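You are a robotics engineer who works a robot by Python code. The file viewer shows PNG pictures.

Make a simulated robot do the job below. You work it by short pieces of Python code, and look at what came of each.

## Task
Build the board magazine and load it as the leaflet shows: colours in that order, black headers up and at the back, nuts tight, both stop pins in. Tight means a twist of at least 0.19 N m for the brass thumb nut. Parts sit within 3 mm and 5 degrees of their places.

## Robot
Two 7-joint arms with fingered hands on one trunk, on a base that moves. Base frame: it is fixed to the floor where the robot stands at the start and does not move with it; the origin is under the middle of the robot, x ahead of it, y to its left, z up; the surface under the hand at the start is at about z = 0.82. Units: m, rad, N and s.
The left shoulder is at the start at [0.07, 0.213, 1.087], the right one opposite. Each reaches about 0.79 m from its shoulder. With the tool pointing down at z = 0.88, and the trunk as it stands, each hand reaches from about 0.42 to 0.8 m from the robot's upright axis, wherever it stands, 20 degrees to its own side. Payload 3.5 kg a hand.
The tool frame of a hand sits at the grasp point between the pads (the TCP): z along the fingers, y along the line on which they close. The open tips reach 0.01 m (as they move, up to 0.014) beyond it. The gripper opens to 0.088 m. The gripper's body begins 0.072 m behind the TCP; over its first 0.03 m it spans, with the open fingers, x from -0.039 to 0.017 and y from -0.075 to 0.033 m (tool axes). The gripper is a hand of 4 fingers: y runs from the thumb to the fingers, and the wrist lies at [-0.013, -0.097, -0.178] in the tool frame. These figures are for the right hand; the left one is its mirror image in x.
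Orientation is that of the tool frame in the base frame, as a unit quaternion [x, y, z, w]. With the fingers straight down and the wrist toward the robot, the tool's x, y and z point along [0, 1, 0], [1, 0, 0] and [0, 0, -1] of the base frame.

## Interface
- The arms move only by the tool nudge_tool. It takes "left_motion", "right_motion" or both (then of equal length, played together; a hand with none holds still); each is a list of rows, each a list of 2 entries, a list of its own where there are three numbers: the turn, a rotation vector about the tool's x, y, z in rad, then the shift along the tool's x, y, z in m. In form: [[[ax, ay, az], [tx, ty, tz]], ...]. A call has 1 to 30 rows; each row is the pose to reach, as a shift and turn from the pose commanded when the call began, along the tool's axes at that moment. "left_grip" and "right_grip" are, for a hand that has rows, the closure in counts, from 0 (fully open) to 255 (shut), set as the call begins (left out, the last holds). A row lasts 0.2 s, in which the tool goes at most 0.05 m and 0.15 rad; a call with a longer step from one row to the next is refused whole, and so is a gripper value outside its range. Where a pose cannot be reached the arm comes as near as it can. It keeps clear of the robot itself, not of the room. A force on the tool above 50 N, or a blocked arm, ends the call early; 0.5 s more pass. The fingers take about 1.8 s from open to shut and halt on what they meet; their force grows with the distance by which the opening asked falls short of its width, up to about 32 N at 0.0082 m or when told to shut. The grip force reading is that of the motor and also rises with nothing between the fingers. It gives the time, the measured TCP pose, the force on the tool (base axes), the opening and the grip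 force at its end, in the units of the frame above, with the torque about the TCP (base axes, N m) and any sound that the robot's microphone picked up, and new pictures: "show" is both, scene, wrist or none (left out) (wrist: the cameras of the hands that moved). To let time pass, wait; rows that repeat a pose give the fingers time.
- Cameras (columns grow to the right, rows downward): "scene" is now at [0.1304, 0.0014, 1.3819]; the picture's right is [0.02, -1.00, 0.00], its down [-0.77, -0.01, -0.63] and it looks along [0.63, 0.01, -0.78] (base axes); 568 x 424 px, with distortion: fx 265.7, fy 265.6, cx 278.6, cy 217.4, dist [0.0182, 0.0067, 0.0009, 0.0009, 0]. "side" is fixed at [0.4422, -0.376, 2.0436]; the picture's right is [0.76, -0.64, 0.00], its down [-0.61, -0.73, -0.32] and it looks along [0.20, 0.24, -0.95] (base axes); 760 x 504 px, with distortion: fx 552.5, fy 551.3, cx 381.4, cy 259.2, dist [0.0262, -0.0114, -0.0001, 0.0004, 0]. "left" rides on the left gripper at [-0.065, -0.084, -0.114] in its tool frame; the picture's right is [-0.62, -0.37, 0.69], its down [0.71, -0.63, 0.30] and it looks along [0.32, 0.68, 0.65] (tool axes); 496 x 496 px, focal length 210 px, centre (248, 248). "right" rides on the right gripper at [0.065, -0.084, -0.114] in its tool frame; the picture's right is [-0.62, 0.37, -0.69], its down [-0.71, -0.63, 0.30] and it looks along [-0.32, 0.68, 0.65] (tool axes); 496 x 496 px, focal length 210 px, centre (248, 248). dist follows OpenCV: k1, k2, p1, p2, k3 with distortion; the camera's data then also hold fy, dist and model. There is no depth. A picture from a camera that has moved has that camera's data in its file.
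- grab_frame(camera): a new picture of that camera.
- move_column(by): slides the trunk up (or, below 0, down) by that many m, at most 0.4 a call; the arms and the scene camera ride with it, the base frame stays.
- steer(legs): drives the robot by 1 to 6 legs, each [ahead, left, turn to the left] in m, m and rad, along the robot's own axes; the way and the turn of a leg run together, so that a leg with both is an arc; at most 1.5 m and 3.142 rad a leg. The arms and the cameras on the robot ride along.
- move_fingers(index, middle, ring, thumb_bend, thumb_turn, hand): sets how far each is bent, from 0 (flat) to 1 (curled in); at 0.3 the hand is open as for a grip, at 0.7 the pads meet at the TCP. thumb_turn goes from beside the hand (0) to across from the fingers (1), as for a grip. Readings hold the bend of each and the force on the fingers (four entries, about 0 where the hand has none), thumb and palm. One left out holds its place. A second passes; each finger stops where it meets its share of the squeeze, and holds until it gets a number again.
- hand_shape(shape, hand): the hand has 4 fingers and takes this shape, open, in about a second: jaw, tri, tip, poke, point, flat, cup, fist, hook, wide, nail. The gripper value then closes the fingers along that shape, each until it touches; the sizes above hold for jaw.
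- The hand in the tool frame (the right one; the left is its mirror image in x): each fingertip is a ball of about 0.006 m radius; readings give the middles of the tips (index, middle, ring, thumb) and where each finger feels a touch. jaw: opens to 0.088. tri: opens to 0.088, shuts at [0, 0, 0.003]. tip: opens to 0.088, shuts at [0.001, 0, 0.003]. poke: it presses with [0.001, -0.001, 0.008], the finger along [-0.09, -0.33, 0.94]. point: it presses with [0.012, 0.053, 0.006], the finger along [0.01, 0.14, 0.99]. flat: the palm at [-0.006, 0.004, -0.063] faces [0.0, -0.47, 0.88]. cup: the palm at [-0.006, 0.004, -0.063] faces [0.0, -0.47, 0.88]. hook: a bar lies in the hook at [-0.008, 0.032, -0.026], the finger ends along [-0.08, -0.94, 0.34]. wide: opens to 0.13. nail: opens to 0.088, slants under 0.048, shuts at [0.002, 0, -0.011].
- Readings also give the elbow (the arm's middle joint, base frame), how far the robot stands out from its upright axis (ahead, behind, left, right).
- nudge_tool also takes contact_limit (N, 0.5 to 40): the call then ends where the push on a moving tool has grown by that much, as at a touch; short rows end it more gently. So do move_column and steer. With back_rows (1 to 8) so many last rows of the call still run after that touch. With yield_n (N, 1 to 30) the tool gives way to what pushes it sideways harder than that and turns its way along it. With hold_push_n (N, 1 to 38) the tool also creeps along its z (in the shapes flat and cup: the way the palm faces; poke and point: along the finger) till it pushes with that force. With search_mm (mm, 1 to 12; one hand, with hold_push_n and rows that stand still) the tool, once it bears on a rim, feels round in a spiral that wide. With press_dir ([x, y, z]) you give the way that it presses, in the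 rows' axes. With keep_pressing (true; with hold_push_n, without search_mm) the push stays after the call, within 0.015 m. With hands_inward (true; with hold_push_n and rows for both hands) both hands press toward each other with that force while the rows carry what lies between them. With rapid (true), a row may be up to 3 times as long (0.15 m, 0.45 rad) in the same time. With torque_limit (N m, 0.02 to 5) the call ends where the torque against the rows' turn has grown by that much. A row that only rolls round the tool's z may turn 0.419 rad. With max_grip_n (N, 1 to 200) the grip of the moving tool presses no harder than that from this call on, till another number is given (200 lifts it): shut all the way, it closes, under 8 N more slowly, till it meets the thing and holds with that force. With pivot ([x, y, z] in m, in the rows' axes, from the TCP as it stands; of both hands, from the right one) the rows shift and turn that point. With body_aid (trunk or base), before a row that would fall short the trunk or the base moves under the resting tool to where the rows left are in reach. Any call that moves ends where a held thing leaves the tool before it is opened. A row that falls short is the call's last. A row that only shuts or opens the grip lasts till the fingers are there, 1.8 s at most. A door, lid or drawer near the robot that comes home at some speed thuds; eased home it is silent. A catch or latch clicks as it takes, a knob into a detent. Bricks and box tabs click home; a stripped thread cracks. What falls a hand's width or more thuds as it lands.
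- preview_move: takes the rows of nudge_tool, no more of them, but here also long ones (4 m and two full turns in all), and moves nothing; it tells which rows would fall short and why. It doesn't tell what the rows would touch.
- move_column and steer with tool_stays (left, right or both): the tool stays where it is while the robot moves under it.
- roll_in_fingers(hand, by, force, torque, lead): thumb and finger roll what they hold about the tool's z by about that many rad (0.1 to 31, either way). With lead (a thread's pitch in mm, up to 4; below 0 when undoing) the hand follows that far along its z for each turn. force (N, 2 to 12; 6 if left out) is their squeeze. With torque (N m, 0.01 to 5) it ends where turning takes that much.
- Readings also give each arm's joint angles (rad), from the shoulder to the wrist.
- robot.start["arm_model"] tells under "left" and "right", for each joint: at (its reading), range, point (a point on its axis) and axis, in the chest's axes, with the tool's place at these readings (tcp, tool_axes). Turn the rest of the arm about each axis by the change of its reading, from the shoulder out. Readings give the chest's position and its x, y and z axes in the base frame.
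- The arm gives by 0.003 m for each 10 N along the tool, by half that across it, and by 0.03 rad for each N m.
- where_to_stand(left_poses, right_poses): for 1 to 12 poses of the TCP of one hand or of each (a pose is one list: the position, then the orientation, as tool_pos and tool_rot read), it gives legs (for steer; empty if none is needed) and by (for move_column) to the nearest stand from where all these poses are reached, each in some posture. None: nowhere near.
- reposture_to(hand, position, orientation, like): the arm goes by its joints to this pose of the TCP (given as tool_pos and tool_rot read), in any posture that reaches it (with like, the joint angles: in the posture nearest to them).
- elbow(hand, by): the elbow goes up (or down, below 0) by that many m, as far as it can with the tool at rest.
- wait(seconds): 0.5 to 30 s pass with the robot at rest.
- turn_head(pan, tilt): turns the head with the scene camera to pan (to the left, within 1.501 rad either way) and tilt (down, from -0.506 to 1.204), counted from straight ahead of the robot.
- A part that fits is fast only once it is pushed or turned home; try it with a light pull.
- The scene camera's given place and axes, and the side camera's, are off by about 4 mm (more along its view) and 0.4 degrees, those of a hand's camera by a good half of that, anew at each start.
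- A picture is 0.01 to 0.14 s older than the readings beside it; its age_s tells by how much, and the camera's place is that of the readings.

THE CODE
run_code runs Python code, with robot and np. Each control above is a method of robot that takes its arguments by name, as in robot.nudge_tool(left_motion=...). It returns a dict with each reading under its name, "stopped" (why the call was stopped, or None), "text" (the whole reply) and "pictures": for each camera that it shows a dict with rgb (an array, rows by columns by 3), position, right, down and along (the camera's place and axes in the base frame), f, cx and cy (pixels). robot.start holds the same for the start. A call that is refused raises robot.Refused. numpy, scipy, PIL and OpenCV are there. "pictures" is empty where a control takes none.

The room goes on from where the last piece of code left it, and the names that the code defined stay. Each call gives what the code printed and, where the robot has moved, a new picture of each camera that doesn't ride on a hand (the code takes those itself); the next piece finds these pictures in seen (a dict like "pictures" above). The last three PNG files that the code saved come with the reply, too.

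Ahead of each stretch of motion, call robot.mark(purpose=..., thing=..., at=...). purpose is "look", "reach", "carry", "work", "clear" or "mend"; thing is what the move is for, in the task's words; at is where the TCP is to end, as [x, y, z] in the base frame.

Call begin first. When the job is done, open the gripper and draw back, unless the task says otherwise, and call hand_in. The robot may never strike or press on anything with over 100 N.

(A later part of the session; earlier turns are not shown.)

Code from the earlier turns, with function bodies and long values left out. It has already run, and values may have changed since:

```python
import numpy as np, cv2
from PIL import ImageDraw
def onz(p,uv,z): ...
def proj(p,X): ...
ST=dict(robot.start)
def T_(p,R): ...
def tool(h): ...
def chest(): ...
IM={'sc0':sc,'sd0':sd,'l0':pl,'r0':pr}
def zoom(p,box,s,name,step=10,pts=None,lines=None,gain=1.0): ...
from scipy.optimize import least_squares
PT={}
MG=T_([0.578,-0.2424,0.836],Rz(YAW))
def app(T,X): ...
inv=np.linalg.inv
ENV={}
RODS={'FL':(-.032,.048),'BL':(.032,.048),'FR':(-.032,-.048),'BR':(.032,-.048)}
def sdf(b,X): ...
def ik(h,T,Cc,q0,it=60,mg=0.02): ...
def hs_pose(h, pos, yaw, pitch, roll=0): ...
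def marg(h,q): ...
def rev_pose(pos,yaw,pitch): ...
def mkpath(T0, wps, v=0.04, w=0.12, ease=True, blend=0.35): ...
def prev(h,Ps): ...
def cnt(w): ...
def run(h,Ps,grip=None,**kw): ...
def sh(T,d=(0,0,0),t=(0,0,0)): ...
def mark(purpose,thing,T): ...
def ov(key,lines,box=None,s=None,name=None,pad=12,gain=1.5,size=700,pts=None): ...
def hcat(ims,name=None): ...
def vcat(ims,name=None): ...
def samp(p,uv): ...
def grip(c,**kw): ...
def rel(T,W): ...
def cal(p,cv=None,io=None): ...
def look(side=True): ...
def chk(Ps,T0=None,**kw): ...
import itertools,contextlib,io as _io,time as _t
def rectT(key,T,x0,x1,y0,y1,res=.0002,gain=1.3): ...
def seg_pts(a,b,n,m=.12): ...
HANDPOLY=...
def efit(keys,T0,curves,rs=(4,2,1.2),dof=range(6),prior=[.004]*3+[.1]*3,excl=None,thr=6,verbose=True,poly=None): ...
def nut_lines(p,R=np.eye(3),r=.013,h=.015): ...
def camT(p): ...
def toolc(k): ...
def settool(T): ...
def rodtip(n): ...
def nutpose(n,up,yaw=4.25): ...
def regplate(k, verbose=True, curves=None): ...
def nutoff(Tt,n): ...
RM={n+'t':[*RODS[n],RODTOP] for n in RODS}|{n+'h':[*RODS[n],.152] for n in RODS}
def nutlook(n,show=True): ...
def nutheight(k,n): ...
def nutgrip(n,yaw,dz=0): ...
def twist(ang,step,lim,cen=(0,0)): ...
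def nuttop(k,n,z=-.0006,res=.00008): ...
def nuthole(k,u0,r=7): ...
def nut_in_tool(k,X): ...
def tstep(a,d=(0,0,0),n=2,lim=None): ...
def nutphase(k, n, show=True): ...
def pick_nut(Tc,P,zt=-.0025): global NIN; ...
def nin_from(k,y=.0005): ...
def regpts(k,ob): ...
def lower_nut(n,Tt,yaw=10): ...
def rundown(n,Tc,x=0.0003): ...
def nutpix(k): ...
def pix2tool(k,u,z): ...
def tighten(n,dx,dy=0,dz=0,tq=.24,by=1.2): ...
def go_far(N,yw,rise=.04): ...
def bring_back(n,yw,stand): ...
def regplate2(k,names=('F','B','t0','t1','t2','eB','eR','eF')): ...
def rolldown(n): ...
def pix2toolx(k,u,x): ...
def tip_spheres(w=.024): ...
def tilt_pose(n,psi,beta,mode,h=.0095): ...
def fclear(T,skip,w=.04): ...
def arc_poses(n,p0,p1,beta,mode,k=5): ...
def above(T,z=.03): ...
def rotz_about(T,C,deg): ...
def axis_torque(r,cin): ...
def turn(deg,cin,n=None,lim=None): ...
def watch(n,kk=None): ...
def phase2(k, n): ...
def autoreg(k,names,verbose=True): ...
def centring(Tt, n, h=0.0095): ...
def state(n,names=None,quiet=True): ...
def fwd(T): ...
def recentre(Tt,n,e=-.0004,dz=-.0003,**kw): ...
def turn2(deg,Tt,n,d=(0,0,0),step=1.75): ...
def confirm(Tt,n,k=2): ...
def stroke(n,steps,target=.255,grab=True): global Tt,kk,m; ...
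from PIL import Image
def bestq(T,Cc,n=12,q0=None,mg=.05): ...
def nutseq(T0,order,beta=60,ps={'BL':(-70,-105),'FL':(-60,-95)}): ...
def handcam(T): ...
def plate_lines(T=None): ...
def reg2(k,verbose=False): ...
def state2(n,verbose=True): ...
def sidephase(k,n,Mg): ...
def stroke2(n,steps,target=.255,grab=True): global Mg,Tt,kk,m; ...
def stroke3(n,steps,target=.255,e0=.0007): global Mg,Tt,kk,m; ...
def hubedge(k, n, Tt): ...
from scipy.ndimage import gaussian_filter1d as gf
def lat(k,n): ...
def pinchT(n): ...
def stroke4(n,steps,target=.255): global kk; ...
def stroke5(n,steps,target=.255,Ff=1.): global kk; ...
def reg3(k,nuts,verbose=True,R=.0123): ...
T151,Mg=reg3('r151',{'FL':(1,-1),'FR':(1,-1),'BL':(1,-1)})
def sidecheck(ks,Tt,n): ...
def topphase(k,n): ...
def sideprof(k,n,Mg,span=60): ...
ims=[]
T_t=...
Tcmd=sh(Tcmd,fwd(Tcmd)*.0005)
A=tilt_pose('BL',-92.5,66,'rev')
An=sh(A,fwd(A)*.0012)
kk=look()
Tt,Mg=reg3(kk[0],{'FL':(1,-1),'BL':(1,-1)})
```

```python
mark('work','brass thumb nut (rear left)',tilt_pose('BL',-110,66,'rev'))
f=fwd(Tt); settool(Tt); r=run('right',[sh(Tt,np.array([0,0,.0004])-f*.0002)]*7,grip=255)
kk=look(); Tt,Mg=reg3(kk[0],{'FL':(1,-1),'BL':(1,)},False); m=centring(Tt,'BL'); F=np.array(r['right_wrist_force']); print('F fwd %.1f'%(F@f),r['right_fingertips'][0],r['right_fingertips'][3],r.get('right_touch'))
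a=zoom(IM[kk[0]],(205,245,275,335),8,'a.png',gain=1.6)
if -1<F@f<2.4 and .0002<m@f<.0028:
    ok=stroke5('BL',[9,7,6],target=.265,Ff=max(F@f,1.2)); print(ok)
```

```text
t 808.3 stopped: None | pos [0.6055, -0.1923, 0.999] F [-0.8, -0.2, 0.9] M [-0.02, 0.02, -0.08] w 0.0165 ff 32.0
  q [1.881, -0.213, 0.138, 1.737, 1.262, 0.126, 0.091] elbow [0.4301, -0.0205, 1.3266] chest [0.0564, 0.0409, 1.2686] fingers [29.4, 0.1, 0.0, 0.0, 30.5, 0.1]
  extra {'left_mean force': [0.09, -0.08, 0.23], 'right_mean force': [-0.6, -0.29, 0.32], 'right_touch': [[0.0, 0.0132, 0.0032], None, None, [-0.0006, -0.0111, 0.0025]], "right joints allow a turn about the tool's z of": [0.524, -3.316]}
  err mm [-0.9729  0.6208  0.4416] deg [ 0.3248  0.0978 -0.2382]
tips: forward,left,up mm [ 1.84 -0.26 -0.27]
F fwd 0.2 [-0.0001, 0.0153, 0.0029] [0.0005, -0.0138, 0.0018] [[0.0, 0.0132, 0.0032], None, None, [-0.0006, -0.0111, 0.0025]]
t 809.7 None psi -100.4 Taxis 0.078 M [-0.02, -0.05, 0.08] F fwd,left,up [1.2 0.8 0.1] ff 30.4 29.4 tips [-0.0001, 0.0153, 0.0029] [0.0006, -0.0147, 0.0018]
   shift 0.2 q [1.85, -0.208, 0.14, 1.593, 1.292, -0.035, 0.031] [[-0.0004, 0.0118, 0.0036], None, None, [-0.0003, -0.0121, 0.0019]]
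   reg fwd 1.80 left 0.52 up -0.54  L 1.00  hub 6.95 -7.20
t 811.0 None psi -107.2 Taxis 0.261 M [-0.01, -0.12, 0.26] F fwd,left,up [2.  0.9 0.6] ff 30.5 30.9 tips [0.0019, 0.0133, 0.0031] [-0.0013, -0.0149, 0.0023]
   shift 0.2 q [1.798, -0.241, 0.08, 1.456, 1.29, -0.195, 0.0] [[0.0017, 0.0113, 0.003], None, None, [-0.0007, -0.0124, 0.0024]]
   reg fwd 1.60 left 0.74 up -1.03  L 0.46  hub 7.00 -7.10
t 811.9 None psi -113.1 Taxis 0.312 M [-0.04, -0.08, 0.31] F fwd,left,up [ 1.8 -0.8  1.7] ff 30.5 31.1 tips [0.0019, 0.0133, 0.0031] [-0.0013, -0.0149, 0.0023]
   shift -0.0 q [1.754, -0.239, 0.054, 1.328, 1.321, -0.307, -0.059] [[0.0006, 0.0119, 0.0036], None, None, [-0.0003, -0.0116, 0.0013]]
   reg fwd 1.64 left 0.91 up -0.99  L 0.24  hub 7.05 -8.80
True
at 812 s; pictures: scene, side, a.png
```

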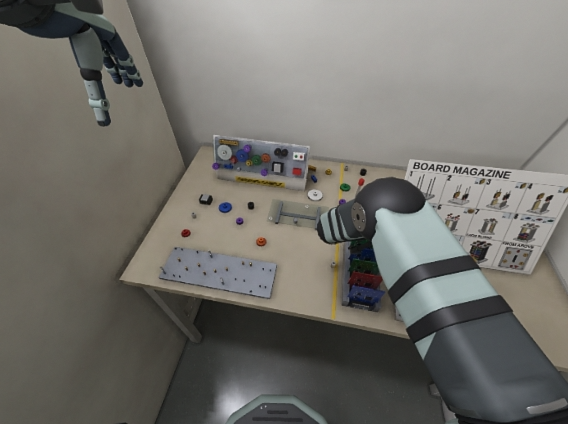

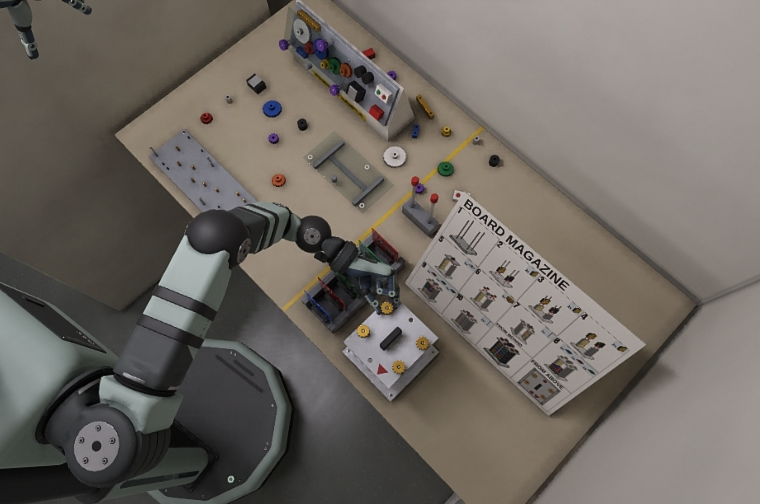

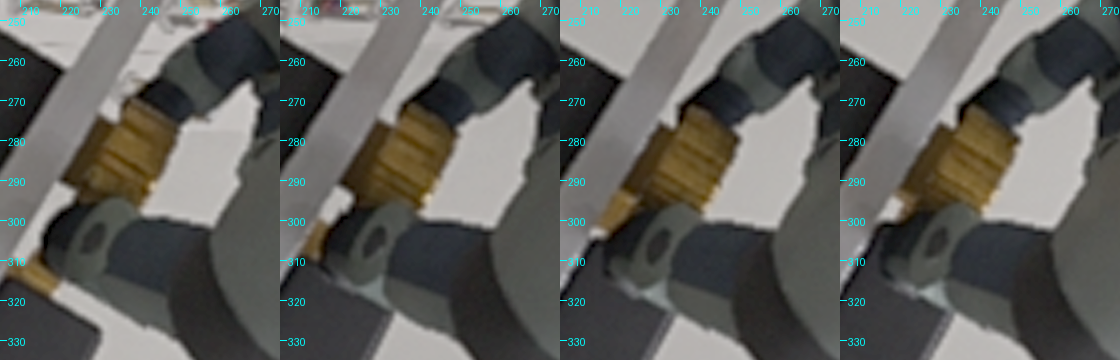

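```python
print([k for k in ST if 'sound' in k.lower()], {k:v for k,v in PT.items() if 'pin' in k.lower() or k[0]=='p'})
P1=np.array([.8315,-.0205,.991]); P2=np.array([.8355,-.0763,.991]); o=[]
for k,p in IM.items():
    if not isinstance(p,dict) or 'position' not in p or k[0]!='r': continue
    c=cal(p); d=P1-c['position']
    if d@c['along']<.1: continue
    u=proj(c,np.array([P1,P2,P1-[0,0,.13]]))
    if (u>10).all() and (u<486).all() and all(cv2.pointPolygonTest(HANDPOLY,(float(a),float(b)),True)<-3 for a,b in u): o.append((round(np.linalg.norm(d),3),k,c['position'].round(2).tolist()))
o.sort(); print(o[:25]); print({k:v for k,v in ENV.items() if 'pin' in k or 'leaf' in k})
```

```text
[] {'p1': array([0.5422, 0.2142, 0.8328]), 'p2': array([0.5432, 0.1919, 0.8346]), 'p3': array([0.4863, 0.207 , 0.8338]), 'p4': array([0.4872, 0.1907, 0.8341]), 'p5': array([0.489 , 0.2832, 0.8339]), 'p6': array([0.4907, 0.2572, 0.8336]), 'p7': array([0.4521, 0.4646, 0.8344]), 'p8': array([0.4534, 0.4468, 0.8344]), 'p9': array([0.5447, 0.4335, 0.8345]), 'pu1': array([0.7002, 0.3493, 0.8353]), 'pu2': array([0.8856, 0.0122, 0.8349]), 'pin1': array([ 0.8323, -0.0216,  0.9901]), 'pin2': array([ 0.8363, -0.0778,  0.9903]), 'pf1': array([ 0.8331, -0.023 ,  0.8609]), 'pf2': array([ 0.8367, -0.0784,  0.861 ]), 'pF': array([ 1.0298, -0.1409,  0.829 ]), 'pB': array([ 1.0381, -0.2515,  0.829 ]), 'pr1': array([ 1.0799, -0.1659,  0.829 ]), 'pr2': array([ 1.0844, -0.2296,  0.829 ]), 'pr3': array([ 0.9837, -0.173 ,  0.829 ]), 'pr4': array([ 0.9889, -0.2368,  0.829 ]), 'pc1': array([ 1.0905, -0.1265,  0.829 ]), 'pc2': array([ 1.0992, -0.2604,  0.829 ])}
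[(np.float64(0.297), 'r15', [0.57, 0.12, 0.98]), (np.float64(0.297), 'r16', [0.57, 0.12, 0.98]), (np.float64(0.331), 'r70', [0.54, -0.12, 1.12]), (np.float64(0.346), 'r151', [0.49, -0.09, 0.99]), (np.float64(0.348), 'r153', [0.49, -0.09, 0.99]), (np.float64(0.348), 'r154', [0.49, -0.09, 0.99]), (np.float64(0.348), 'r155', [0.49, -0.09, 0.99]), (np.float64(0.349), 'r152', [0.49, -0.09, 0.98]), (np.float64(0.349), 'r66', [0.52, -0.13, 1.12]), (np.float64(0.349), 'r76', [0.52, -0.13, 1.11]), (np.float64(0.351), 'r64', [0.52, -0.13, 1.12]), (np.float64(0.351), 'r65', [0.52, -0.13, 1.12]), (np.float64(0.354), 'r73', [0.52, -0.13, 1.12]), (np.float64(0.354), 'r74', [0.52, -0.13, 1.11]), (np.float64(0.354), 'r75', [0.52, -0.13, 1.11]), (np.float64(0.362), 'r63', [0.52, -0.13, 1.15]), (np.float64(0.362), 'r69', [0.51, -0.14, 1.11]), (np.float64(0.362), 'r78', [0.51, -0.15, 1.11]), (np.float64(0.363), 'r72', [0.51, -0.14, 1.12]), (np.float64(0.37), 'r68', [0.51, -0.14, 1.14]), (np.float64(0.37), 'r77', [0.52, -0.14, 1.14]), (np.float64(0.377), 'r71', [0.51, -0.15, 1.14]), (np.float64(0.385), 'r79', [0.5, -0.18, 1.11]), (np.float64(0.396), 'r81', [0.5, -0.18, 1.15]), (np.float64(0.41), 'r136', [0.43, -0.08, 1.0])]
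{'pinblk': (array([[ 0.9973,  0.0741,  0.    , -0.8286],
       [-0.0741,  0.9973,  0.    ,  0.11  ],
       [ 0.    ,  0.    ,  1.    , -0.8435],
       [ 0.    ,  0.    ,  0.    ,  1.    ]]), array([0.015 , 0.04  , 0.0185])), 'pin1': (array([[ 1.    ,  0.    ,  0.    , -0.8315],
       [ 0.    ,  1.    ,  0.    ,  0.0205],
       [ 0.    ,  0.    ,  1.    , -0.9135],
       [ 0.    ,  0.    ,  0.    ,  1.    ]]), array([0.007 , 0.007 , 0.0885])), 'pin2': (array([[ 1.    ,  0.    ,  0.    , -0.8355],
       [ 0.    ,  1.    ,  0.    ,  0.0763],
       [ 0.    ,  0.    ,  1.    , -0.9135],
       [ 0.    ,  0.    ,  0.    ,  1.    ]]), array([0.007 , 0.007 , 0.0885])), 'leaflet': (array([[ 0.8617,  0.0799, -0.501 , -0.1839],
       [-0.0923,  0.9957,  0.    ,  0.419 ],
       [ 0.4989,  0.0463,  0.8654, -1.2101],
       [ 0.    ,  0.    ,  0.    ,  1.    ]]), array([0.0035, 0.2118, 0.1507])), 'leafstand': (array([[ 0.9957,  0.0924,  0.    , -0.7828],
       [-0.0924,  0.9957,  0.    ,  0.4176],
       [ 0.    ,  0.    ,  1.    , -0.829 ],
       [ 0.    ,  0.    ,  0.    ,  1.    ]]), array([0.095, 0.21 , 0.003]))}
at 812 s; pictures: none, as the robot has not moved
```

```python
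def pinview(k,P,z0=.845,z1=1.01,hw=.02,res=.0002):
    c=cal(IM[k]); d=P-c['position']; d[2]=0; d/=np.linalg.norm(d); r_=np.array([d[1],-d[0],0]); T=T_([P[0],P[1],0],np.stack([r_,[0,0,1],np.cross(r_,[0,0,1])],1)); return rectT(k,T,-hw,hw,z0,z1,res)
hcat([pinview(k,P) for k in('r15','r151','r70','r132') for P in(P1,P2)],'a.png')
```

```text
at 812 s; pictures: a.png
```

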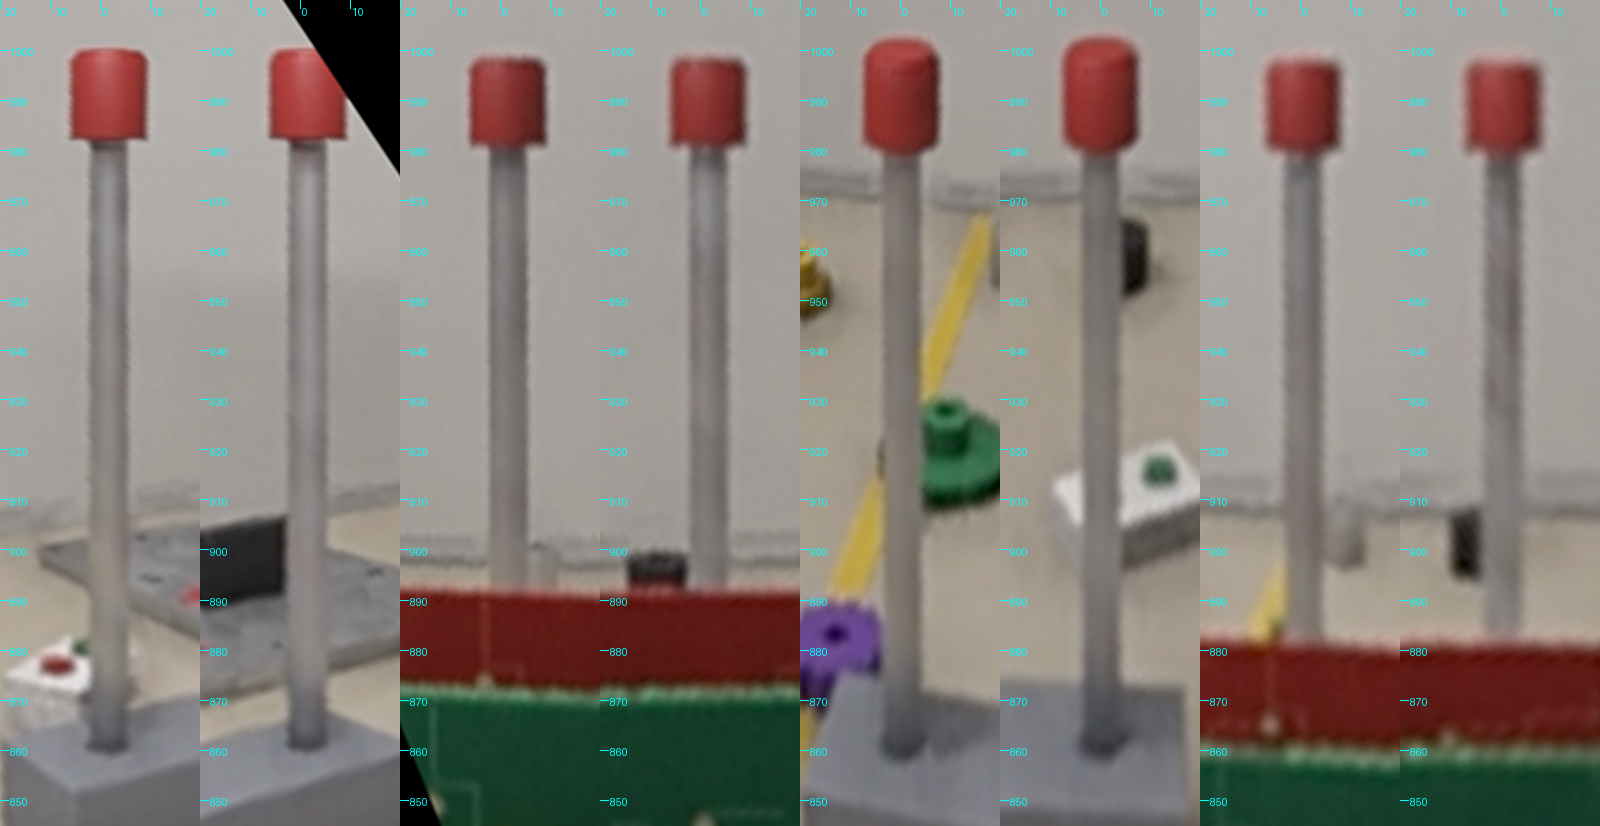

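```python
PIN={1:np.array([.8323,-.0216,.9915]),2:np.array([.8363,-.0778,.9915])}
HOLE={'B':app(MG,[.0505,0,.152]),'F':app(MG,[-.0605,0,.152])}
REF=np.array([0,.0003,.0027])
def pinch_pose(P,psi,beta,mode='nat'):
    T=(hs_pose('right',[0,0,0],np.radians(psi),np.radians(beta)) if mode=='nat' else rev_pose([0,0,0],np.radians(psi),np.radians(beta)))
    T[:3,3]=np.array(P)-T[:3,:3]@REF; return T
def fclr(T,names,w=.03):
    S=tip_spheres(w); X=app(T,S[:,:3]); return min((round(float((sdf(ENV[n],X)-S[:,3]).min()),3),n) for n in names)
Cc=chest(); qn=np.array([1.5,1.0,0.3,1.5,0,0,1.5])
def trk(T,q=qn):
    best=None
    for g in(.5,.35,.2,.1,.03):
        q2,e=ik('right',T,Cc,q,80,g)
        if e<1e-3: return q2
    return None
for beta in(30,45,60):
    print('beta',beta)
    for psi in(0,20,40,60):
        o=[]
        for P in(PIN[1],PIN[1]+[0,0,.06],PIN[2]):
            q=trk(pinch_pose(P,psi,beta)); o.append(None if q is None else round(marg('right',q),2))
        print('  pick',psi,o,fclr(pinch_pose(PIN[1],psi,beta),['pin2','leaflet']),fclr(pinch_pose(PIN[2],psi,beta),['leaflet']))
    for psi in(0,30,60,90):
        o=[]
        for h in('B','F'):
          for dz in(.185,.01):
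            q=trk(pinch_pose(HOLE[h]+[0,0,dz],psi,beta)); o.append(None if q is None else round(marg('right',q),2))
        print('  insert',psi,o,[fclr(pinch_pose(HOLE[h]+[0,0,.012],psi,beta),['handle','nutBR','nutBL','nutFR','nutFL','plate']) for h in('B','F')],[fclr(pinch_pose(HOLE[h]+[0,0,.012],psi,beta),['handle','nutBR','nutBL','nutFR','nutFL']) for h in('B','F')])
```

```text
beta 30
  pick 0 [None, None, None] (0.017, 'pin2') (0.019, 'leaflet')
  pick 20 [0.2, 0.22, 0.36] (0.016, 'pin2') (0.012, 'leaflet')
  pick 40 [0.5, 0.5, 0.54] (0.013, 'pin2') (-0.001, 'leaflet')
  pick 60 [0.57, 0.59, 0.68] (0.003, 'pin2') (-0.009, 'leaflet')
  insert 0 [0.31, 0.51, 0.05, 0.15] [(0.002, 'handle'), (0.005, 'plate')] [(0.002, 'handle'), (0.014, 'nutFL')]
  insert 30 [0.1, 0.44, None, 0.05] [(0.005, 'plate'), (0.005, 'plate')] [(0.006, 'handle'), (0.011, 'nutFR')]
  insert 60 [0.38, 0.5, 0.03, 0.16] [(-0.001, 'handle'), (0.006, 'plate')] [(-0.001, 'handle'), (0.012, 'handle')]
  insert 90 [0.37, 0.58, 0.2, 0.37] [(-0.003, 'handle'), (0.003, 'handle')] [(-0.003, 'handle'), (0.003, 'handle')]
beta 45
  pick 0 [0.14, 0.1, 0.2] (0.017, 'pin2') (0.019, 'leaflet')
  pick 20 [0.5, 0.36, 0.5] (0.013, 'pin2') (0.01, 'leaflet')
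  pick 40 [0.54, 0.57, 0.66] (0.01, 'pin2') (-0.004, 'leaflet')
  pick 60 [0.69, 0.73, 0.8] (-0.004, 'pin2') (-0.008, 'leaflet')
  insert 0 [0.25, 0.5, None, 0.05] [(-0.009, 'handle'), (0.005, 'plate')] [(-0.009, 'handle'), (0.014, 'nutFL')]
  insert 30 [0.2, 0.38, None, 0.03] [(-0.002, 'nutBR'), (0.005, 'plate')] [(-0.002, 'nutBR'), (0.011, 'nutFR')]
  insert 60 [0.37, 0.53, 0.07, 0.25] [(-0.003, 'handle'), (0.006, 'plate')] [(-0.003, 'handle'), (0.009, 'nutFR')]
  insert 90 [0.35, 0.7, 0.2, 0.48] [(-0.003, 'handle'), (-0.001, 'nutFR')] [(-0.003, 'handle'), (-0.001, 'nutFR')]
beta 60
  pick 0 [0.1, 0.51, 0.19] (0.017, 'pin2') (0.02, 'leaflet')
  pick 20 [0.5, 0.5, 0.54] (0.011, 'pin2') (0.009, 'leaflet')
  pick 40 [0.61, 0.65, 0.73] (0.004, 'pin2') (-0.01, 'leaflet')
  pick 60 [0.75, 0.81, 0.87] (-0.004, 'pin2') (-0.011, 'leaflet')
  insert 0 [0.2, 0.22, None, None] [(-0.01, 'handle'), (0.005, 'plate')] [(-0.01, 'handle'), (0.014, 'nutFL')]
  insert 30 [0.11, 0.42, None, 0.1] [(-0.005, 'nutBR'), (0.005, 'plate')] [(-0.005, 'nutBR'), (0.011, 'nutFR')]
  insert 60 [0.23, 0.63, 0.1, 0.35] [(-0.014, 'nutBR'), (0.001, 'plate')] [(-0.014, 'nutBR'), (0.007, 'nutFR')]
  insert 90 [0.26, 0.57, 0.11, 0.36] [(-0.005, 'nutBR'), (-0.005, 'nutFR')] [(-0.005, 'nutBR'), (-0.005, 'nutFR')]
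at 812 s; pictures: none, as the robot has not moved
```

```python
res=[]
for mode,q_ in(('nat',np.array([1.5,1.0,0.3,1.5,0,0,1.5])),('rev',np.array([1.9,0.,0.1,1.8,.8,.5,-.5]))):
  for beta in(15,25,35,45,60):
    row=[]
    for psi in(range(-30,121,15) if mode=='nat' else range(-120,31,15)):
        T=pinch_pose(HOLE['B']+[0,0,.016],psi,beta,mode); c=fclr(T,['handle','nutBR','nutBL','nutFR','nutFL'],.026)[0]
        m_=[]
        for P in(HOLE['B']+[0,0,.185],HOLE['B']+[0,0,.016]):
            q=trk(pinch_pose(P,psi,beta,mode),q_); m_.append(-1 if q is None else marg('right',q))
        q=trk(pinch_pose(PIN[1],psi,beta,mode),q_); mp=-1 if q is None else marg('right',q)
        row.append('%d:%d/%.1f/%.1f'%(psi,c*1000,min(m_),mp))
    print(mode,beta,' '.join(row))
```

```text
nat 15 -30:14/0.4/-1.0 -15:12/0.4/-1.0 0:9/0.4/-1.0 15:9/0.3/-1.0 30:11/0.2/-1.0 45:8/0.2/0.3 60:4/0.2/0.5 75:1/0.4/0.5 90:1/0.4/0.6 105:2/0.4/0.2 120:6/0.4/-1.0
nat 25 -30:10/0.4/-1.0 -15:10/0.4/-1.0 0:8/0.3/-1.0 15:9/0.2/-1.0 30:12/0.2/0.3 45:6/0.2/0.5 60:2/0.4/0.5 75:0/0.4/0.6 90:1/0.4/0.6 105:2/0.4/-1.0 120:7/0.4/-1.0
nat 35 -30:3/0.4/-1.0 -15:3/0.4/-1.0 0:3/0.3/-1.0 15:3/0.2/0.2 30:7/0.2/0.5 45:5/0.2/0.5 60:1/0.4/0.6 75:-1/0.4/0.7 90:0/0.4/0.5 105:3/0.4/-1.0 120:8/0.4/-1.0
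nat 45 -30:-2/0.3/-1.0 -15:-5/0.4/-1.0 0:-5/0.2/0.1 15:-4/0.2/0.3 30:2/0.2/0.5 45:2/0.2/0.6 60:-1/0.4/0.7 75:-1/0.4/0.8 90:-1/0.4/0.5 105:3/0.4/-1.0 120:8/0.5/-1.0
nat 60 -30:-6/0.2/-1.0 -15:-13/0.2/-1.0 0:-10/0.2/0.1 15:-6/0.2/0.5 30:-5/0.1/0.5 45:-10/0.2/0.7 60:-10/0.2/0.8 75:-9/0.2/0.7 90:-5/0.3/-1.0 105:5/0.4/-1.0 120:5/0.6/-1.0
rev 15 -120:9/0.3/-1.0 -105:4/0.2/-1.0 -90:1/0.2/0.2 -75:1/0.2/0.4 -60:2/0.4/0.5 -45:6/0.4/0.6 -30:11/0.4/0.2 -15:10/0.4/-1.0 0:9/0.4/-1.0 15:10/0.4/-1.0 30:13/0.5/-1.0
rev 25 -120:10/0.4/-1.0 -105:5/0.3/-1.0 -90:1/0.2/-1.0 -75:0/0.2/0.2 -60:1/0.2/0.5 -45:4/0.4/0.5 -30:9/0.4/0.6 -15:10/0.4/0.5 0:8/0.3/-1.0 15:8/0.4/-1.0 30:11/0.5/-1.0
rev 35 -120:10/0.3/-1.0 -105:6/0.4/-1.0 -90:1/0.3/-1.0 -75:0/0.2/0.2 -60:0/0.2/0.5 -45:2/0.2/0.5 -30:7/0.4/0.6 -15:10/0.4/0.6 0:8/0.2/0.5 15:7/0.2/-1.0 30:10/0.4/-1.0
rev 45 -120:9/0.3/-1.0 -105:7/0.3/-1.0 -90:1/0.4/-1.0 -75:-1/0.2/-1.0 -60:-1/0.2/0.5 -45:0/0.2/0.5 -30:5/0.4/0.5 -15:8/0.5/0.6 0:7/0.2/0.6 15:6/0.2/0.3 30:8/0.3/-1.0
rev 60 -120:5/0.2/-1.0 -105:6/0.2/-1.0 -90:2/0.3/-1.0 -75:-2/0.4/-1.0 -60:-2/0.2/0.5 -45:-2/0.1/0.5 -30:-2/0.2/0.5 -15:2/0.2/0.5 0:6/0.2/0.6 15:4/0.2/0.3 30:1/0.2/-1.0
at 812 s; pictures: none, as the robot has not moved
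```

```python
T0=pinchT('BL'); T0=sh(T0,fwd(T0)*.001)
G1=pinch_pose(PIN[1]+[0,0,.001],-24,30,'rev'); pre=sh(G1,(0,0,.006),(0,0,-.036))
mid=pinch_pose([.70,-.12,1.06],-62,45,'rev')
Ps=mkpath(T0,[above(T0,.035),mid,pre],v=.04,w=.125)
q=chk(Ps,T0=T0,skip=('nutBL','rodBL'),w=.036,nofing=True); print([fclr(T,['handle','nutBR','nutBL','nutFL','pin1','pin2','leaflet'],.036) for T in Ps])
print(fclr(G1,['pin2','leaflet'],.036),fclr(pinch_pose(PIN[2],-24,30,'rev'),['leaflet'],.036))
up=above(G1,.055); over=pinch_pose(HOLE['B']+[0,0,.195],-24,30,'rev'); via=pinch_pose([.77,-.09,1.16],-24,30,'rev')
P2s=mkpath(pre,[G1])+mkpath(G1,[above(G1,.09),via,over])+mkpath(over,[above(over,-.18)])
pinpts=app(inv(G1),PIN[1]+np.array([[0,0,-z] for z in np.arange(0,.172,.01)]))
q=chk(P2s,T0=pre,q=q,skip=('pin1','pinblk','plate','table'),w=.02,held=pinpts,nofing=True)
settool(T0); prev('right',Ps[1::2]+P2s[1::2])
```

```text
48 rows; ik err 0.0002; margin 0.14; q [ 1.93  0.19  0.1   1.02 -0.22 -0.19 -1.17] elbow [ 0.46  -0.134  1.344] 
   [(0.044, 'plate', 'hand', 0), (0.054, 'brd3', 'cam', 0), (0.057, 'brd2', 'cam', 0), (0.06, 'stackL', 'hand', 0), (0.064, 'nutFL', 'hand', 0), (0.081, 'pin1', 'hand', 47)]
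[(0.006, 'nutBL'), (0.024, 'nutBL'), (0.03, 'nutBL'), (0.036, 'nutBL'), (0.042, 'nutBL'), (0.052, 'nutBL'), (0.063, 'nutBL'), (0.075, 'nutBL'), (0.088, 'nutBL'), (0.09, 'leaflet'), (0.085, 'leaflet'), (0.07, 'pin1'), (0.05, 'pin1'), (0.035, 'pin1'), (0.027, 'pin1'), (0.027, 'pin1')]
(0.019, 'pin2') (0.023, 'leaflet')
63 rows; ik err 0.0002; margin 0.00; q [ 2.47  0.77 -0.4   1.9  -0.47  0.04 -1.89] elbow [ 0.368 -0.322  1.413] 
   [(-0.004, 'base*', 'held', 62), (0.03, 'pin2*', 'held', 20), (0.031, 'nutBL*', 'held', 41), (0.032, 'handle', 'hand', 62), (0.032, 'handle*', 'held', 44), (0.036, 'nutBR*', 'held', 45)]
every row is in reach
at 812 s; pictures: scene, side
```

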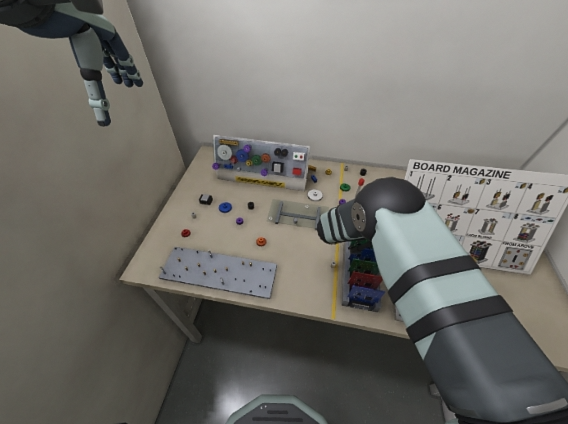

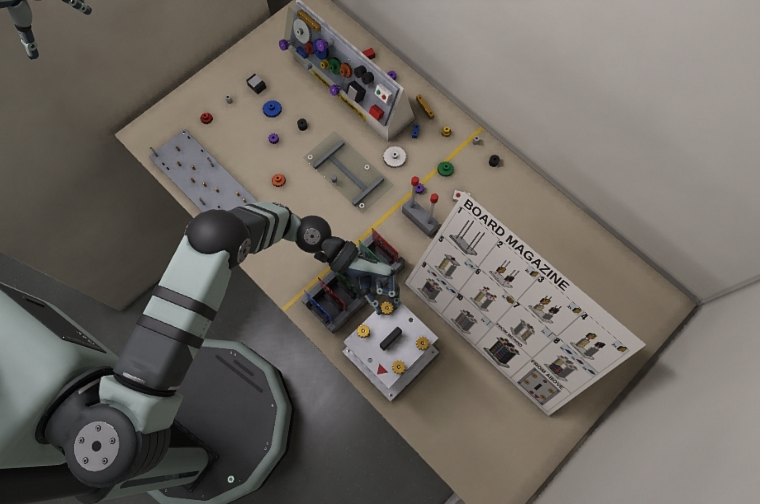

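```python
mark('clear','brass thumb nut (rear left)',above(T0,.035))
r=grip(cnt(.036)); settool(T0)
mark('reach','stop pin (rear)',G1)
r=run('right',Ps)
kk=look(); Image.fromarray(IM[kk[0]]['rgb']).resize((992,992),Image.BICUBIC).save('a.png')
hcat([pinview(k,P) for k in(kk[0],) for P in(PIN[1],PIN[2])],'b.png')
```

```text
t 813.4 stopped: None | pos [0.6077, -0.1926, 0.9974] F [-0.1, 0.1, 0.1] M [-0.01, -0.01, 0.01] w 0.0377 ff 0.1
  q [1.752, -0.241, 0.052, 1.319, 1.325, -0.319, -0.066] elbow [0.4368, -0.0103, 1.2943] chest [0.0576, 0.0412, 1.2691] fingers [0.1, 0.0, 0.0, 0.0, 0.0, 0.0]
  extra {'left_mean force': [-0.11, -0.02, -0.02], 'right_mean force': [0.34, -0.26, 0.5], "right joints allow a turn about the tool's z of": [0.349, -2.443]}
t 817.1 stopped: None | pos [0.8188, -0.0167, 1.0318] F [0.6, 0.8, 1.1] M [-0.01, 0.0, -0.04] w 0.036 ff 0.1
  q [1.929, 0.187, 0.073, 1.007, -0.236, -0.19, -1.147] elbow [0.4591, -0.1334, 1.3451] chest [0.0586, 0.0408, 1.2699] fingers [0.1, 0.0, 0.0, 0.0, 0.0, 0.1]
  extra {"right joints allow a turn about the tool's z of": [1.745, -0.524]}
  err mm [ 4.2991 -2.6963 -0.2152] deg [ 0.0141  0.1038 -0.5123]
at 817 s; pictures: scene, side, a.png, b.png
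```

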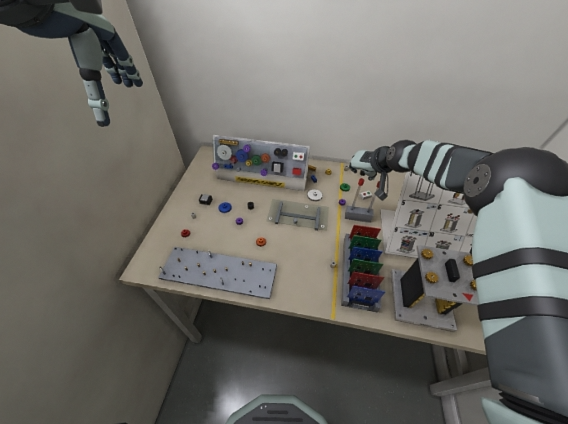

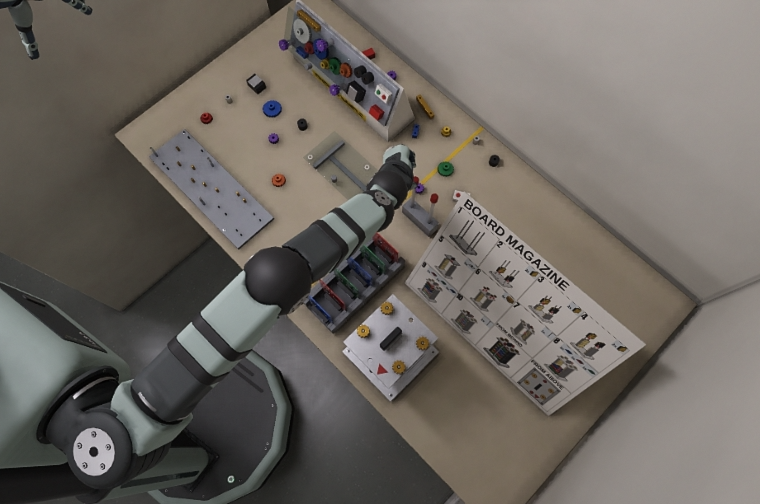

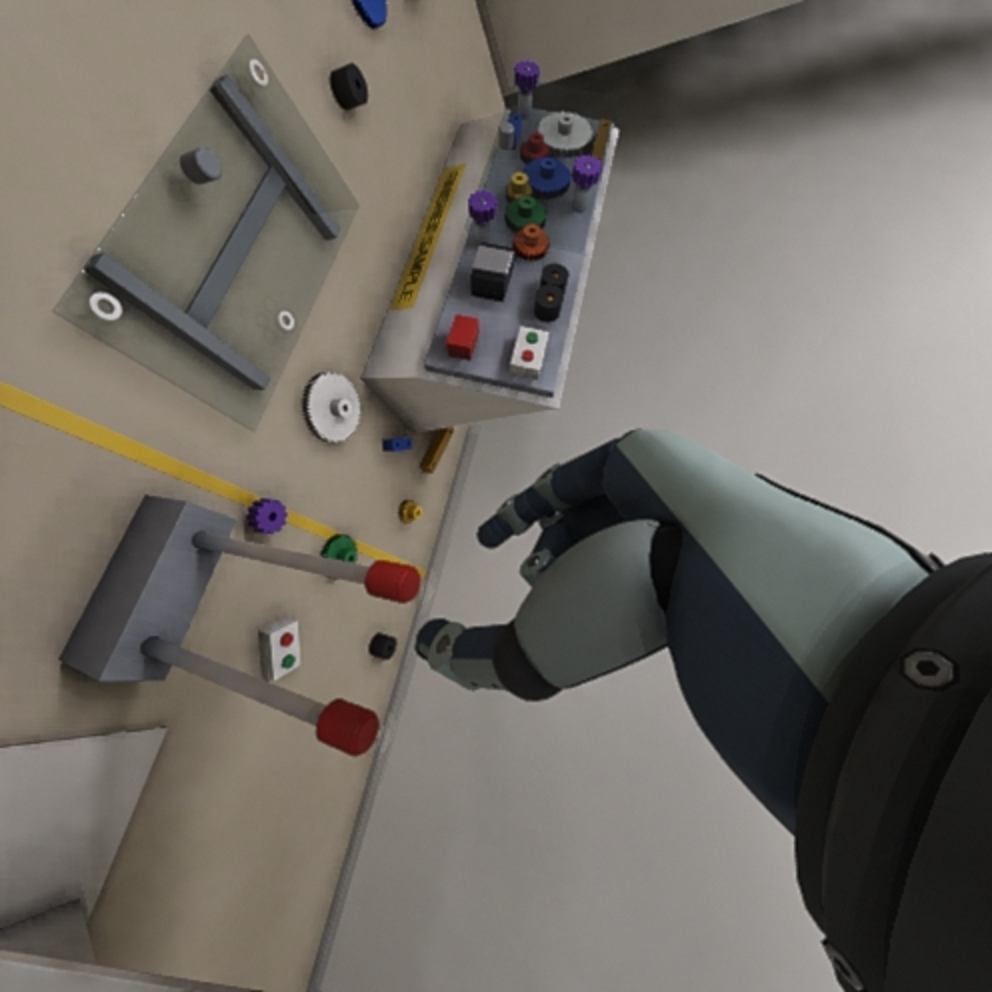

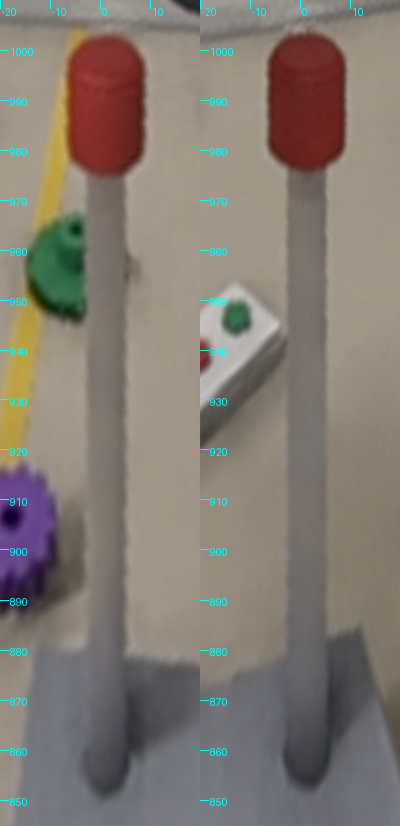

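```python
from scipy.ndimage import label as _label
def redblob(k,u0,r):
    g=np.arange(-r,r+.01,.25); U,V=np.meshgrid(u0[0]+g,u0[1]+g); I=samp(IM[k],np.stack([U,V],-1)); a=I[...,0]-(I[...,1]+I[...,2])/2; a=a/(I.sum(-1)+60)
    rr=np.hypot(U-u0[0],V-u0[1]); pk=np.percentile(a[rr<r*.4],60); bg=np.median(a[rr>r*.95]); mk=a>bg+.35*(pk-bg); lb,n=_label(mk); j=max(range(1,n+1),key=lambda j:((lb==j)&(rr<r*.5)).sum()); mk=lb==j
    return np.array([U[mk].mean(),V[mk].mean()]),mk.sum()/16
def truecam(k,T_t):
    c=dict(cal(IM[k])); D=T_t@inv(toolc(k)); c['position']=app(D,c['position'])
    for a in('right','down','along'): c[a]=D[:3,:3]@c[a]
    return c
cams={'r151':truecam('r151',T151),'r154':truecam('r154',reg3('r154',{'FL':(1,-1),'FR':(1,-1)},False)[0]),'r132':truecam('r132',reg2('r132')[0]),'r15':cal(IM['r15']),'r70':cal(IM['r70']),'sd160':cal(IM['sd160']),'sc125':cal(IM['sc125'])}
for i in(1,2):
    ob={}
    for k,c in cams.items():
        if k=='r15' and i==2: continue
        u=proj(c,PIN[i])[0]; ob[k]=redblob(k,u,max(6,c['f']*.02/np.linalg.norm(PIN[i]-c['position'])))[0]
    def f_(x): return np.concatenate([(proj(cams[k],x)[0]-u)*np.linalg.norm(x-cams[k]['position'])/cams[k]['f']*1000/(2 if k in('r15','r70','sc125') else 1) for k,u in ob.items()])
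    s=least_squares(f_,PIN[i]); print(i,s.x.round(4),s.fun.round(1)); PIN[i]=s.x
print(np.linalg.norm(PIN[1]-PIN[2]))
k=kk[0]; c=cal(IM[k])
uH={i:redblob(k,proj(c,PIN[i])[0],24) for i in(1,2)}; print(uH,[proj(c,PIN[i])[0] for i in(1,2)],[proj(c,[*PIN[i][:2],.861])[0] for i in(1,2)])
zoom(IM[k],(55,255,215,385),7,'a.png',gain=1.4,pts=[uH[1][0],uH[2][0]]+[proj(c,[*PIN[i][:2],.861])[0] for i in(1,2)])
```

```text
1 [ 0.8315 -0.0223  0.9915] [-0.5 -1.5  0.5  0.1  1.   0.5  0.  -0.1  1.2  1.1  0.2  0.5  0.4 -0.2]
2 [ 0.8356 -0.0779  0.9914] [-0.5 -1.2  0.3 -0.1  1.1  0.4  0.9  1.   0.2  0.5  0.3 -0.1]
0.05575573263539801
{1: (array([195.3645, 288.4756]), np.float64(520.4375)), 2: (array([173.2986, 363.1907]), np.float64(629.1875))} [array([197.5335, 289.7648]), array([174.9952, 361.6987])] [array([100.8157, 269.0158]), array([ 76.1285, 321.4368])]
at 817 s; pictures: a.png
```

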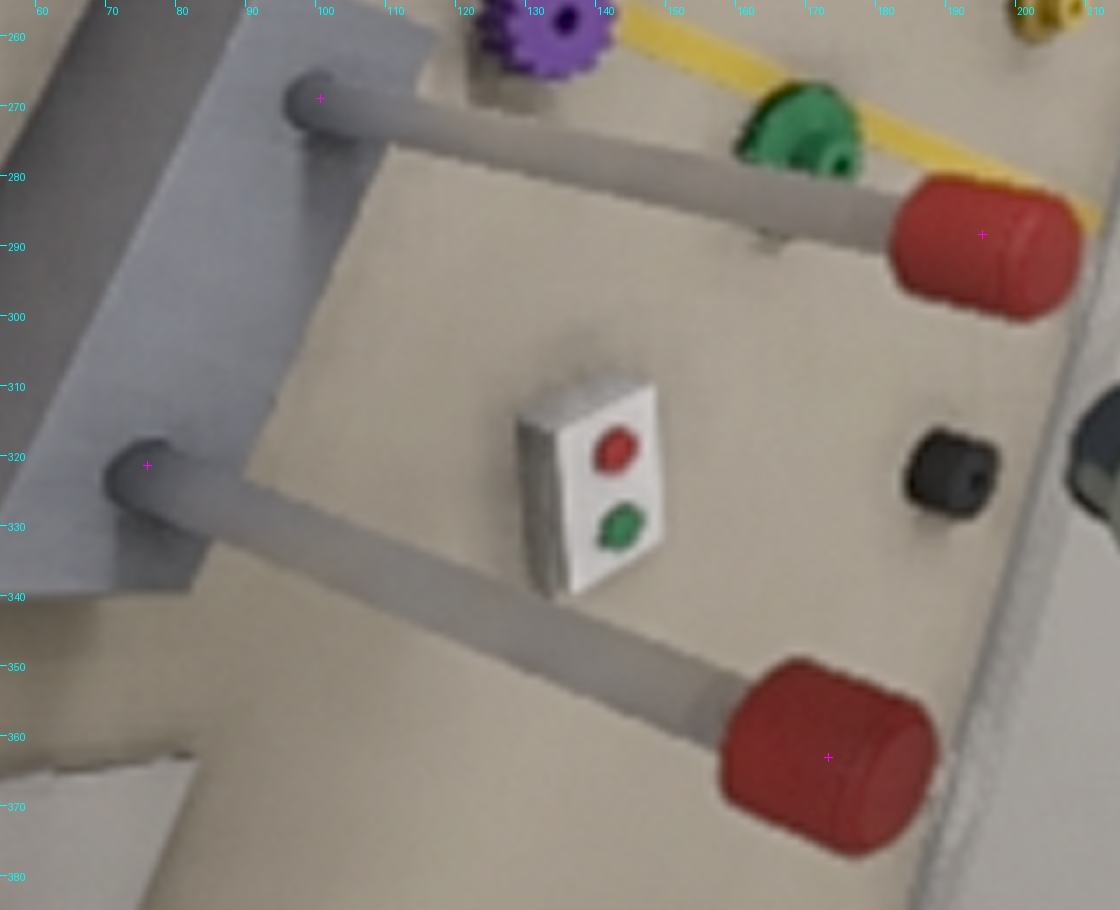

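```python
RH,RS,HH=.0075,.0038,.009
def pincurves(Tp,C,tag='',z0=-.125,off=np.eye(4)):
    # Tp: frame at the head's middle, z up the pin; C: camera position. Curves in the frame 'off'
    c=app(inv(Tp),C); d=-c.copy(); d[2]=0; D_=np.linalg.norm(d); d/=D_; l=np.array([-d[1],d[0],0]); o={}
    for nm,R,za,zb,n in(('h',RH,-HH+.001,HH-.002,6),('s',RS,z0,-HH-.008,16)):
        a=np.arcsin(R/D_)
        for s in(1,-1):
            X=R*(s*l*np.cos(a)-d*np.sin(a)); o[tag+nm+'%+d'%s]=seg_pts(X+[0,0,za],X+[0,0,zb],n,.03)
    az=np.arctan2(-d[1],-d[0]); sg=1 if c[2]>0 else -1
    for nm,A_,z,R in(('b',az+np.radians([-70,-55,-40,40,55,70])+(0 if sg>0 else np.pi),-HH,RH),('t',az+np.radians([-50,-30,-10,10,30,50])+(np.pi if sg>0 else 0),HH-.0004,RH-.0004)):
        o[tag+nm]=(np.stack([R*np.cos(A_),R*np.sin(A_),0*A_+z],1),np.stack([-np.sin(A_),np.cos(A_),0*A_],1))
    E=inv(off)@Tp; return {n:(app(E,X),D@E[:3,:3].T) for n,(X,D) in o.items()}
def cvlines(cv,T): return [app(T,X) for X,D in cv.values()]
def regpins(k,which=(1,2),verbose=True):
    F0=T_(PIN[which[0]],np.eye(3)); C=cal(IM[k])['position']; cv={}
    for i in which: cv.update(pincurves(T_(PIN[i],np.eye(3)),C,str(i),off=F0))
    Fg=efit([k],F0,cv,rs=(4,2.5,1.2),prior=[.003]*3+[.006]*3,verbose=verbose); rel(Fg,F0); return F0@inv(Fg)@toolc(k),cvlines(cv,Fg)
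Tt,L=regpins(kk[0]); print('true - reading mm',((Tt[:3,3]-tool('right')[:3,3])*1000).round(1)); rel(Tt,pre)
ov(kk[0],L,box=(55,255,215,385),s=5,name='a.png')
```

```text
r165 {'1h+1': (6, 0.21, 0.21), '1h-1': (6, -0.33, 0.33), '1s+1': (16, -0.12, 0.28), '1s-1': (16, 0.03, 0.14), '1b': (6, 0.08, 0.11), '1t': (6, 0.35, 0.35), '2h+1': (6, 0.29, 0.29), '2h-1': (6, -0.5, 0.5), '2s+1': (13, 0.17, 0.17), '2s-1': (16, -0.15, 0.15), '2b': (6, 0.2, 0.22), '2t': (6, 0.06, 0.17)}
sd [0.4  0.09 0.25 1.32 4.58 6.49]
pos mm [-1.56 -0.8   0.27] rot deg [-0.04  0.03  0.31]
true - reading mm [ 1.3 -0.2  0.2]
pos mm [-5.44 -0.36  3.1 ] rot deg [0.45 0.23 0.58]
r165 box (55, 255, 215, 385) s 5
at 817 s; pictures: a.png
```

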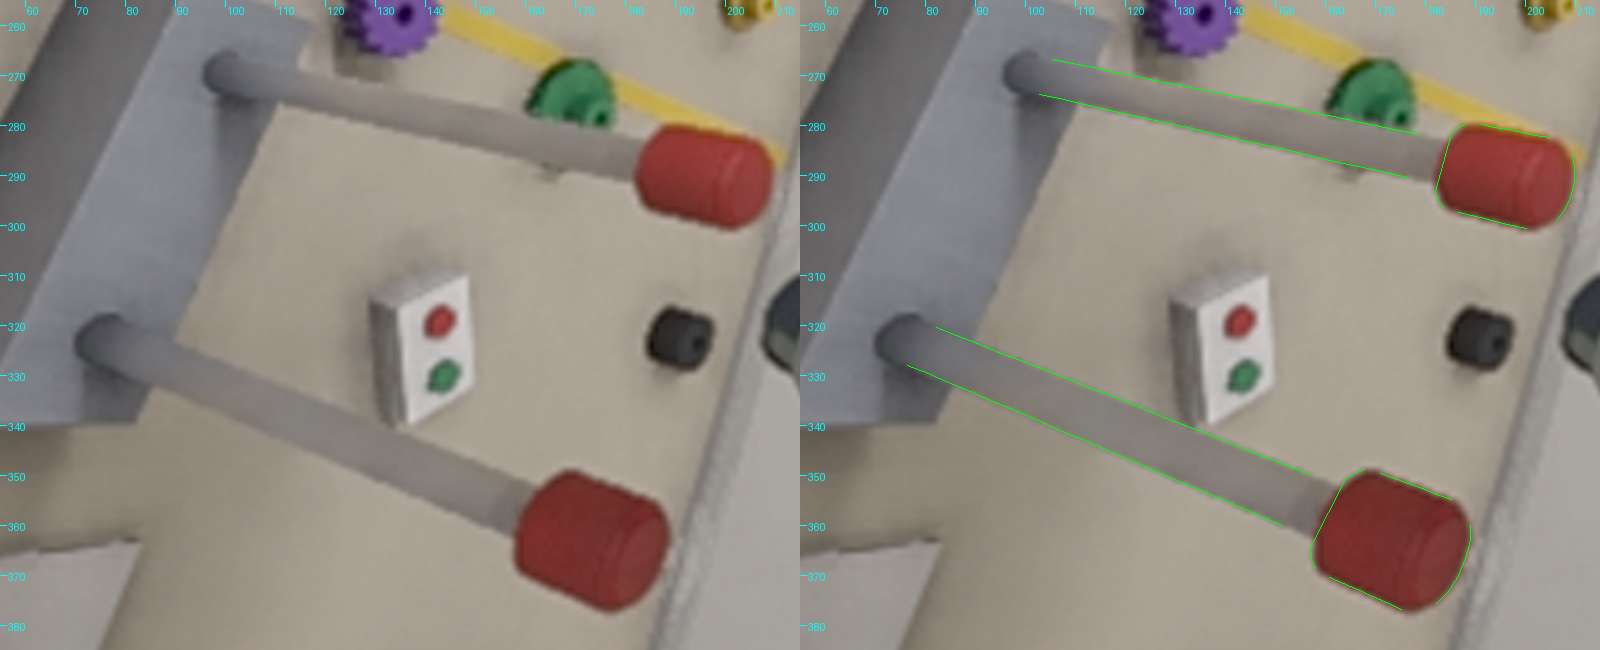

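```python
G1=pinch_pose(PIN[1]+[0,0,.0005],-24,30,'rev'); G1=sh(G1,fwd(G1)*.0005); settool(Tt)
mark('reach','stop pin (rear)',G1)
Ps=mkpath(Tt,[G1],v=.012)+[G1]; r=run('right',Ps,grip=cnt(.03))
kk=look(); Tt,L=regpins(kk[0]); 
def pincentre(Tt,P):
    m=app(Tt,REF)-P; f=fwd(Tt); print('tips: forward,left,up mm',np.round([m@f*1000,m@[-f[1],f[0],0]*1000,m[2]*1000],2)); return m
m=pincentre(Tt,PIN[1]); ov(kk[0],L,box=(95,245,295,405),s=4,name='a.png')
```

```text
t 819.0 stopped: None | pos [0.8293, -0.0225, 0.9928] F [-0.7, -1.3, -0.1] M [0.0, 0.03, -0.01] w 0.0285 ff 0.1
  q [1.791, 0.197, 0.082, 0.866, -0.269, -0.194, -1.159] elbow [0.4682, -0.1351, 1.305] chest [0.0586, 0.0408, 1.2699] fingers [0.0, 0.0, 0.0, 0.0, 0.0, 0.0]
  extra {"right joints allow a turn about the tool's z of": [1.745, -0.349]}
  err mm [-1.3047 -0.3163 -1.5481] deg [ 0.154  -0.1219  0.1514]
r166 {'1s+1': (16, -0.06, 0.14), '1s-1': (16, -0.06, 0.11), '1b': (2, -0.04, 0.04), '2h+1': (6, 0.39, 0.39), '2h-1': (6, -0.45, 0.45), '2s+1': (16, 0.32, 0.32), '2s-1': (16, -0.13, 0.13), '2b': (6, 0.19, 0.19), '2t': (6, 0.08, 0.08)}
sd [0.37 0.1  0.19 1.19 5.52 5.26]
pos mm [-0.05 -0.6  -1.16] rot deg [-0.04 -0.33 -0.02]
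tips: forward,left,up mm [-0.65 -0.24  0.37]
r166 box (95, 245, 295, 405) s 4
at 819 s; pictures: scene, side, a.png
```

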